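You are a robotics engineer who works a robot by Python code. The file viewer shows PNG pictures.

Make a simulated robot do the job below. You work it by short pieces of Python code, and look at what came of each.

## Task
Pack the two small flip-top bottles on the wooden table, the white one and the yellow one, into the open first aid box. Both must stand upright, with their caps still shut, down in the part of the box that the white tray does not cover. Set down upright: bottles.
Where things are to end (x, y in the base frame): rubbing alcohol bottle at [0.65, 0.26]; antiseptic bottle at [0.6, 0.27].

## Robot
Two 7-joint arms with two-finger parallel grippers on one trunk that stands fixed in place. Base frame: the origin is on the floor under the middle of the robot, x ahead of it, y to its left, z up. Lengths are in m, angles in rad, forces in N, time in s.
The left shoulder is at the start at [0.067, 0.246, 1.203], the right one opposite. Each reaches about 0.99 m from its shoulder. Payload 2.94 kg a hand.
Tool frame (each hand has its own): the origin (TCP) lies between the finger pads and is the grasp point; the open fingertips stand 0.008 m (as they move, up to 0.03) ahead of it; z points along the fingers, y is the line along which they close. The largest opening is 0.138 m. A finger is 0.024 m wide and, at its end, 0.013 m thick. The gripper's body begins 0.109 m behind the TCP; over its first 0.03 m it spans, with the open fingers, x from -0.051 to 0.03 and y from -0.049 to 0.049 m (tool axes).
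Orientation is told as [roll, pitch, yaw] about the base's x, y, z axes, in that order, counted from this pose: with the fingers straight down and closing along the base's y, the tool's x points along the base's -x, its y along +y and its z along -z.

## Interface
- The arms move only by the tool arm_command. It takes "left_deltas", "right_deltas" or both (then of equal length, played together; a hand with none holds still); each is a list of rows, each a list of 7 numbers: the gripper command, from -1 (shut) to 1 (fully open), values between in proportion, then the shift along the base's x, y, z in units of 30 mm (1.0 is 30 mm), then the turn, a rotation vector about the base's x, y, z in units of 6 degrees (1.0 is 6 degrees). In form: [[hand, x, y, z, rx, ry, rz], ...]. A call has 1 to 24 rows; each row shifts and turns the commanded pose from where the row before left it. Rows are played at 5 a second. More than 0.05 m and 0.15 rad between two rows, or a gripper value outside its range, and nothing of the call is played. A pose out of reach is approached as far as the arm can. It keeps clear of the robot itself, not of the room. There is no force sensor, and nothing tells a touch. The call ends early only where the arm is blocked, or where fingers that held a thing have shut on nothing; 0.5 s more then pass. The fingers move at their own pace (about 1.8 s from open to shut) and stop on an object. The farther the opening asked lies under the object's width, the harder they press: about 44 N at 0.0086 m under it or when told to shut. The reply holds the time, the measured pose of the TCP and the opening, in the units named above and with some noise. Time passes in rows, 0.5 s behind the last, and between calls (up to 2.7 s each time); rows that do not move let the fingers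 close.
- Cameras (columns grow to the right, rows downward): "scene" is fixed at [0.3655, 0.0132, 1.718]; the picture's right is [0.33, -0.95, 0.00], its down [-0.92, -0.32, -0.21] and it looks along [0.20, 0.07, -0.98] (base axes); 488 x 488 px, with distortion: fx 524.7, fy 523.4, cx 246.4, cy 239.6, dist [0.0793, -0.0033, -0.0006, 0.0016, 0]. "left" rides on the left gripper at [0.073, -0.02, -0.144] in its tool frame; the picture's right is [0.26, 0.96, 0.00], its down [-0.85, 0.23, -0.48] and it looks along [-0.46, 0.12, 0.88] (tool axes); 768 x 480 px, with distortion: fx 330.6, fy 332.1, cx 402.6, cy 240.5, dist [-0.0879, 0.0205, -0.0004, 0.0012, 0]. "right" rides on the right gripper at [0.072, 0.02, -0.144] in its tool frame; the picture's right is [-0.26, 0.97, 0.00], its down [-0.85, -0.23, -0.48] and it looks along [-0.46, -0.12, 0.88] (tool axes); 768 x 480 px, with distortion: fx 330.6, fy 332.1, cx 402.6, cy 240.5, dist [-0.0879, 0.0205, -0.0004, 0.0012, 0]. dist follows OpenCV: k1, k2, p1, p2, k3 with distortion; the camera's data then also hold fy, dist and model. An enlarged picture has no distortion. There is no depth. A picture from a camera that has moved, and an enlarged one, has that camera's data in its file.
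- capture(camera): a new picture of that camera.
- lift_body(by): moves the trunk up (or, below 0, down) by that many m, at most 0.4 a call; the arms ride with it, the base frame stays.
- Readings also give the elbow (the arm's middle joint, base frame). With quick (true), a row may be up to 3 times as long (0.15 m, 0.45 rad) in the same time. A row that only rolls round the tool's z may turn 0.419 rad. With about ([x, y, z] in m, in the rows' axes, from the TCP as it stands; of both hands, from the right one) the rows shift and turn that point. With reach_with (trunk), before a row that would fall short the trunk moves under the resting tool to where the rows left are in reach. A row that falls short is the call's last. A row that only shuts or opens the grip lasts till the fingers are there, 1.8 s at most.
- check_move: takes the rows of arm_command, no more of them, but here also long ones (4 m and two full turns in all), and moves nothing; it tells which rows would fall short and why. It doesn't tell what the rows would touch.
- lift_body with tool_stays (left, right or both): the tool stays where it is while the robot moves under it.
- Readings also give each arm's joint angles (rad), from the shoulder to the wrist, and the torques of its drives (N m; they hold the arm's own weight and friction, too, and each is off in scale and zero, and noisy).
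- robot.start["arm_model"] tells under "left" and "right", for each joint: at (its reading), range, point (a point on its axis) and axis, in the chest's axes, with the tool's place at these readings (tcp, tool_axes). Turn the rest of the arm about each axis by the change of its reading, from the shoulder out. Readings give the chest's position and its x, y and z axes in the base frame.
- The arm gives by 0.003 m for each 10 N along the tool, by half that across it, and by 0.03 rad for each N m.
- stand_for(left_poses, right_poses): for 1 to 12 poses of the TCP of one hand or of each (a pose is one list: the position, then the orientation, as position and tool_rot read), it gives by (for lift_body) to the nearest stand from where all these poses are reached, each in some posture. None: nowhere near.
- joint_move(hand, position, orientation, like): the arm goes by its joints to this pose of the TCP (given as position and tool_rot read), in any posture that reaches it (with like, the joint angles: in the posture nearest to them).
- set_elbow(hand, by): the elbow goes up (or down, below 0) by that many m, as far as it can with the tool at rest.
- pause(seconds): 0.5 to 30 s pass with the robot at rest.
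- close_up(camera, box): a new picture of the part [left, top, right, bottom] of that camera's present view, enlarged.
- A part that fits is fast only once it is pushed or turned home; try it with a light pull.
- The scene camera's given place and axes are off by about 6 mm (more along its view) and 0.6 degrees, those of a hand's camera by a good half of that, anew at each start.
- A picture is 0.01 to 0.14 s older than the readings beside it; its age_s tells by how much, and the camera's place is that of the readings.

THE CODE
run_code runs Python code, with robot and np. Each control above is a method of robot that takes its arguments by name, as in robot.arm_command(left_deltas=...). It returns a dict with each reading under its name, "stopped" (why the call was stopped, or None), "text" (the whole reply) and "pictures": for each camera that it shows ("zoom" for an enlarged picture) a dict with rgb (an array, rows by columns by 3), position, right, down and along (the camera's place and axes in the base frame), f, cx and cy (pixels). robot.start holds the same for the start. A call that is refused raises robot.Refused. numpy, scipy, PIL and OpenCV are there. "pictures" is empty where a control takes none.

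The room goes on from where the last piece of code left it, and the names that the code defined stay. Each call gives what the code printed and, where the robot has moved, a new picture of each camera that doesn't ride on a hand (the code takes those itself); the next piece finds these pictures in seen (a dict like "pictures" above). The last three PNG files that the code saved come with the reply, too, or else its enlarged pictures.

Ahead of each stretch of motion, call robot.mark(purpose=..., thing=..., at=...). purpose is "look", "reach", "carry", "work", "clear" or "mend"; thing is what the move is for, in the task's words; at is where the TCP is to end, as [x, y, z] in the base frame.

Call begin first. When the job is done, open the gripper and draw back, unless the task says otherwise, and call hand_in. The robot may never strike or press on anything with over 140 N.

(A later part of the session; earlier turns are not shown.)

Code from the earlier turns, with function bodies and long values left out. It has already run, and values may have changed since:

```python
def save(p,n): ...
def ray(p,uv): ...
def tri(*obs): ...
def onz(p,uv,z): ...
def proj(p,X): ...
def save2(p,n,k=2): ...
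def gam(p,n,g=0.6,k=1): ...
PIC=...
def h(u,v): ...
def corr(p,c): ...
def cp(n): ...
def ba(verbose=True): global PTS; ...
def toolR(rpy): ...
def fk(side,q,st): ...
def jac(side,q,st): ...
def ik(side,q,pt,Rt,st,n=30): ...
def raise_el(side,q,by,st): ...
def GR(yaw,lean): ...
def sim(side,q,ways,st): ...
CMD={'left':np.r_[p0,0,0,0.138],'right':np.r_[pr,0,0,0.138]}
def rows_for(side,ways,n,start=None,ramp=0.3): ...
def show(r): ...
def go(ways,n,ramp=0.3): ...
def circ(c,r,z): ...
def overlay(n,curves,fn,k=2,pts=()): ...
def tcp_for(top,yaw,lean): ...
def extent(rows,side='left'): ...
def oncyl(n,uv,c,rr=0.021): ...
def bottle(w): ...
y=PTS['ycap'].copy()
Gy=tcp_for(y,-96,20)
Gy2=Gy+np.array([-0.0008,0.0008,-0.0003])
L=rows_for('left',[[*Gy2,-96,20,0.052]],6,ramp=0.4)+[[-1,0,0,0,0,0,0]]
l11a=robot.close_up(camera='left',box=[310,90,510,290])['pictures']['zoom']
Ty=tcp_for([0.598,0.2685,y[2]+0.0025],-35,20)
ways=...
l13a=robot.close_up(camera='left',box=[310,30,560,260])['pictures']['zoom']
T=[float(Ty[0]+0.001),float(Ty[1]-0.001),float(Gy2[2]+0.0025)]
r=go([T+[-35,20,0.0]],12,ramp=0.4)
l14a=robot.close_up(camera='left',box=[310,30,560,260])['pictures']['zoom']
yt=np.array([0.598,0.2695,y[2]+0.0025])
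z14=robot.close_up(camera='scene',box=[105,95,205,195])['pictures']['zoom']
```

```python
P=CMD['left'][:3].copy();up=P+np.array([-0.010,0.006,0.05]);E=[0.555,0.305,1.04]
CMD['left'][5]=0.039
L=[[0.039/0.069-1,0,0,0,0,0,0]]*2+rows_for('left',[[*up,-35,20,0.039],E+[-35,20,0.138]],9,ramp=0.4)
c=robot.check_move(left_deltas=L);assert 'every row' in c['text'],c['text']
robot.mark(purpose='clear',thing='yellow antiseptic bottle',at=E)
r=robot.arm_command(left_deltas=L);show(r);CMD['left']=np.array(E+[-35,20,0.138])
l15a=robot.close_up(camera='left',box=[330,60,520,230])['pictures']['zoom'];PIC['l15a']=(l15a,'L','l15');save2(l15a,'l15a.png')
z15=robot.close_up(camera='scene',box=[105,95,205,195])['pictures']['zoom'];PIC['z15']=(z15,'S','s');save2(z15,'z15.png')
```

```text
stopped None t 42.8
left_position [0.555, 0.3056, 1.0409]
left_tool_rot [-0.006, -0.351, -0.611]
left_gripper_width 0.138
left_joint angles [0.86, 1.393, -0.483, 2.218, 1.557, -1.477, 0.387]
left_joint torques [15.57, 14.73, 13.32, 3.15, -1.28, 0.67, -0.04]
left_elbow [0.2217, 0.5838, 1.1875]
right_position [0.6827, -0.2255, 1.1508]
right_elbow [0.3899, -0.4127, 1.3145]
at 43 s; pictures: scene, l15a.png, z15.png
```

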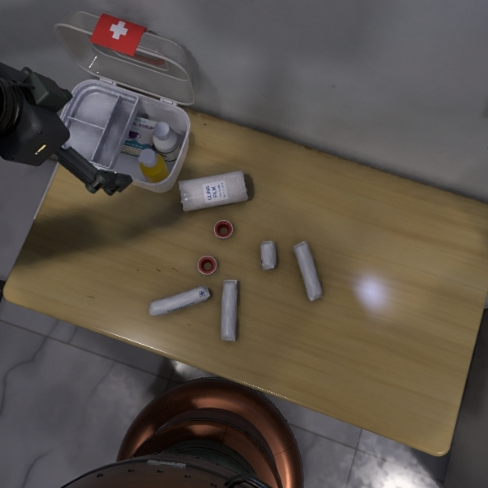

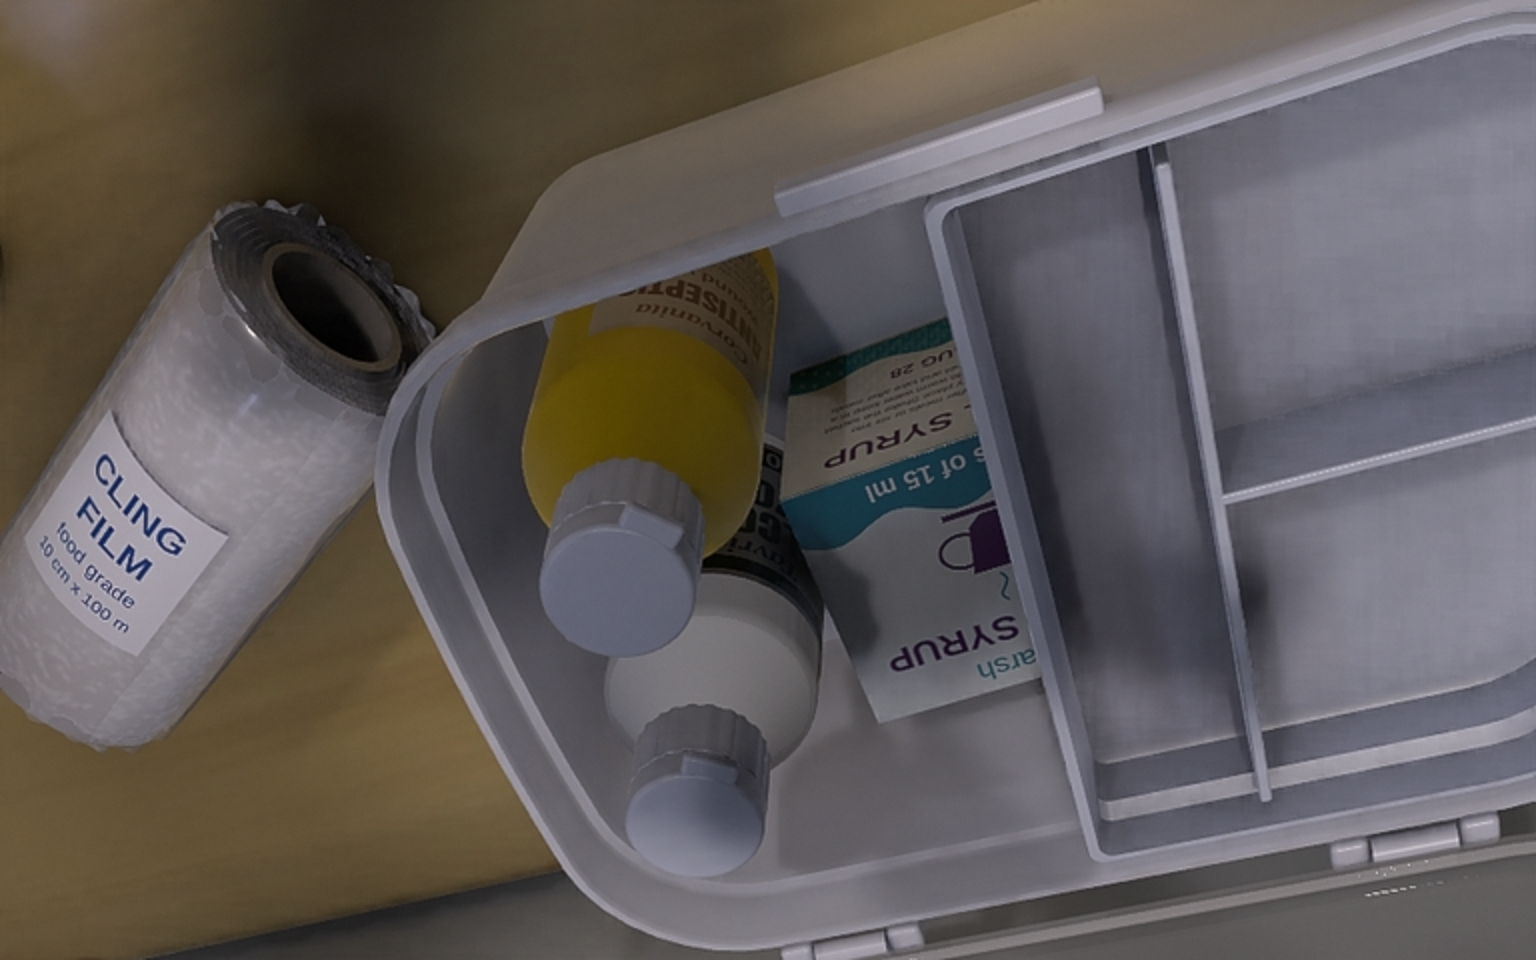

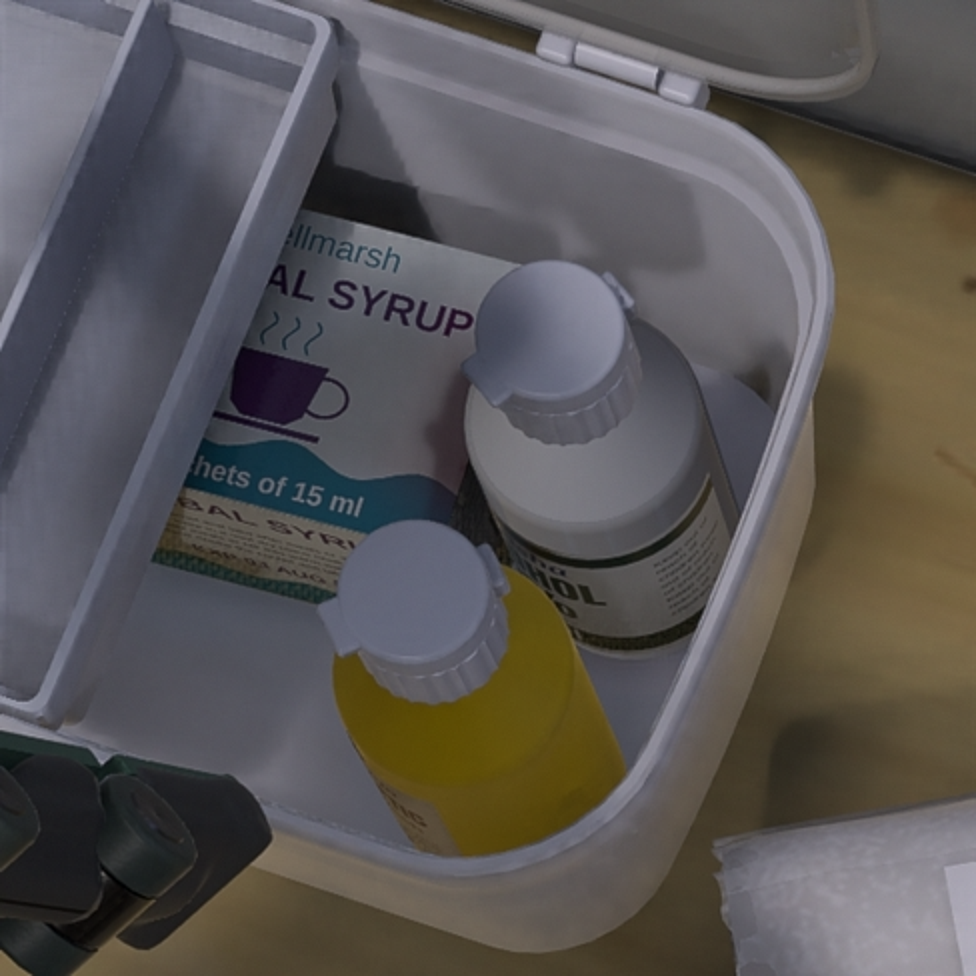

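```python
for nm,a,b in (('white',(550,330),(694,826)),('yellow',(414,589),(617,591))):
    print(nm,tri((cp('z15'),h(*a)),(cp('l15a'),h(*b))))
print('carton',tri((cp('za'),h(531,267)),(cp('l15a'),h(880,723))),PTS['cFT'].round(4))
```

```text
white (array([0.6483, 0.2645, 0.9043]), [0.0001, 0.0001])
yellow (array([0.5973, 0.2692, 0.9043]), [0.0001, 0.0001])
carton (array([0.6794, 0.2903, 0.8457]), [0.0002, 0.0002]) [0.679  0.29   0.8462]
at 43 s; pictures: none, as the robot has not moved
```

Request:
hand_in()

```text
Handed in.
```

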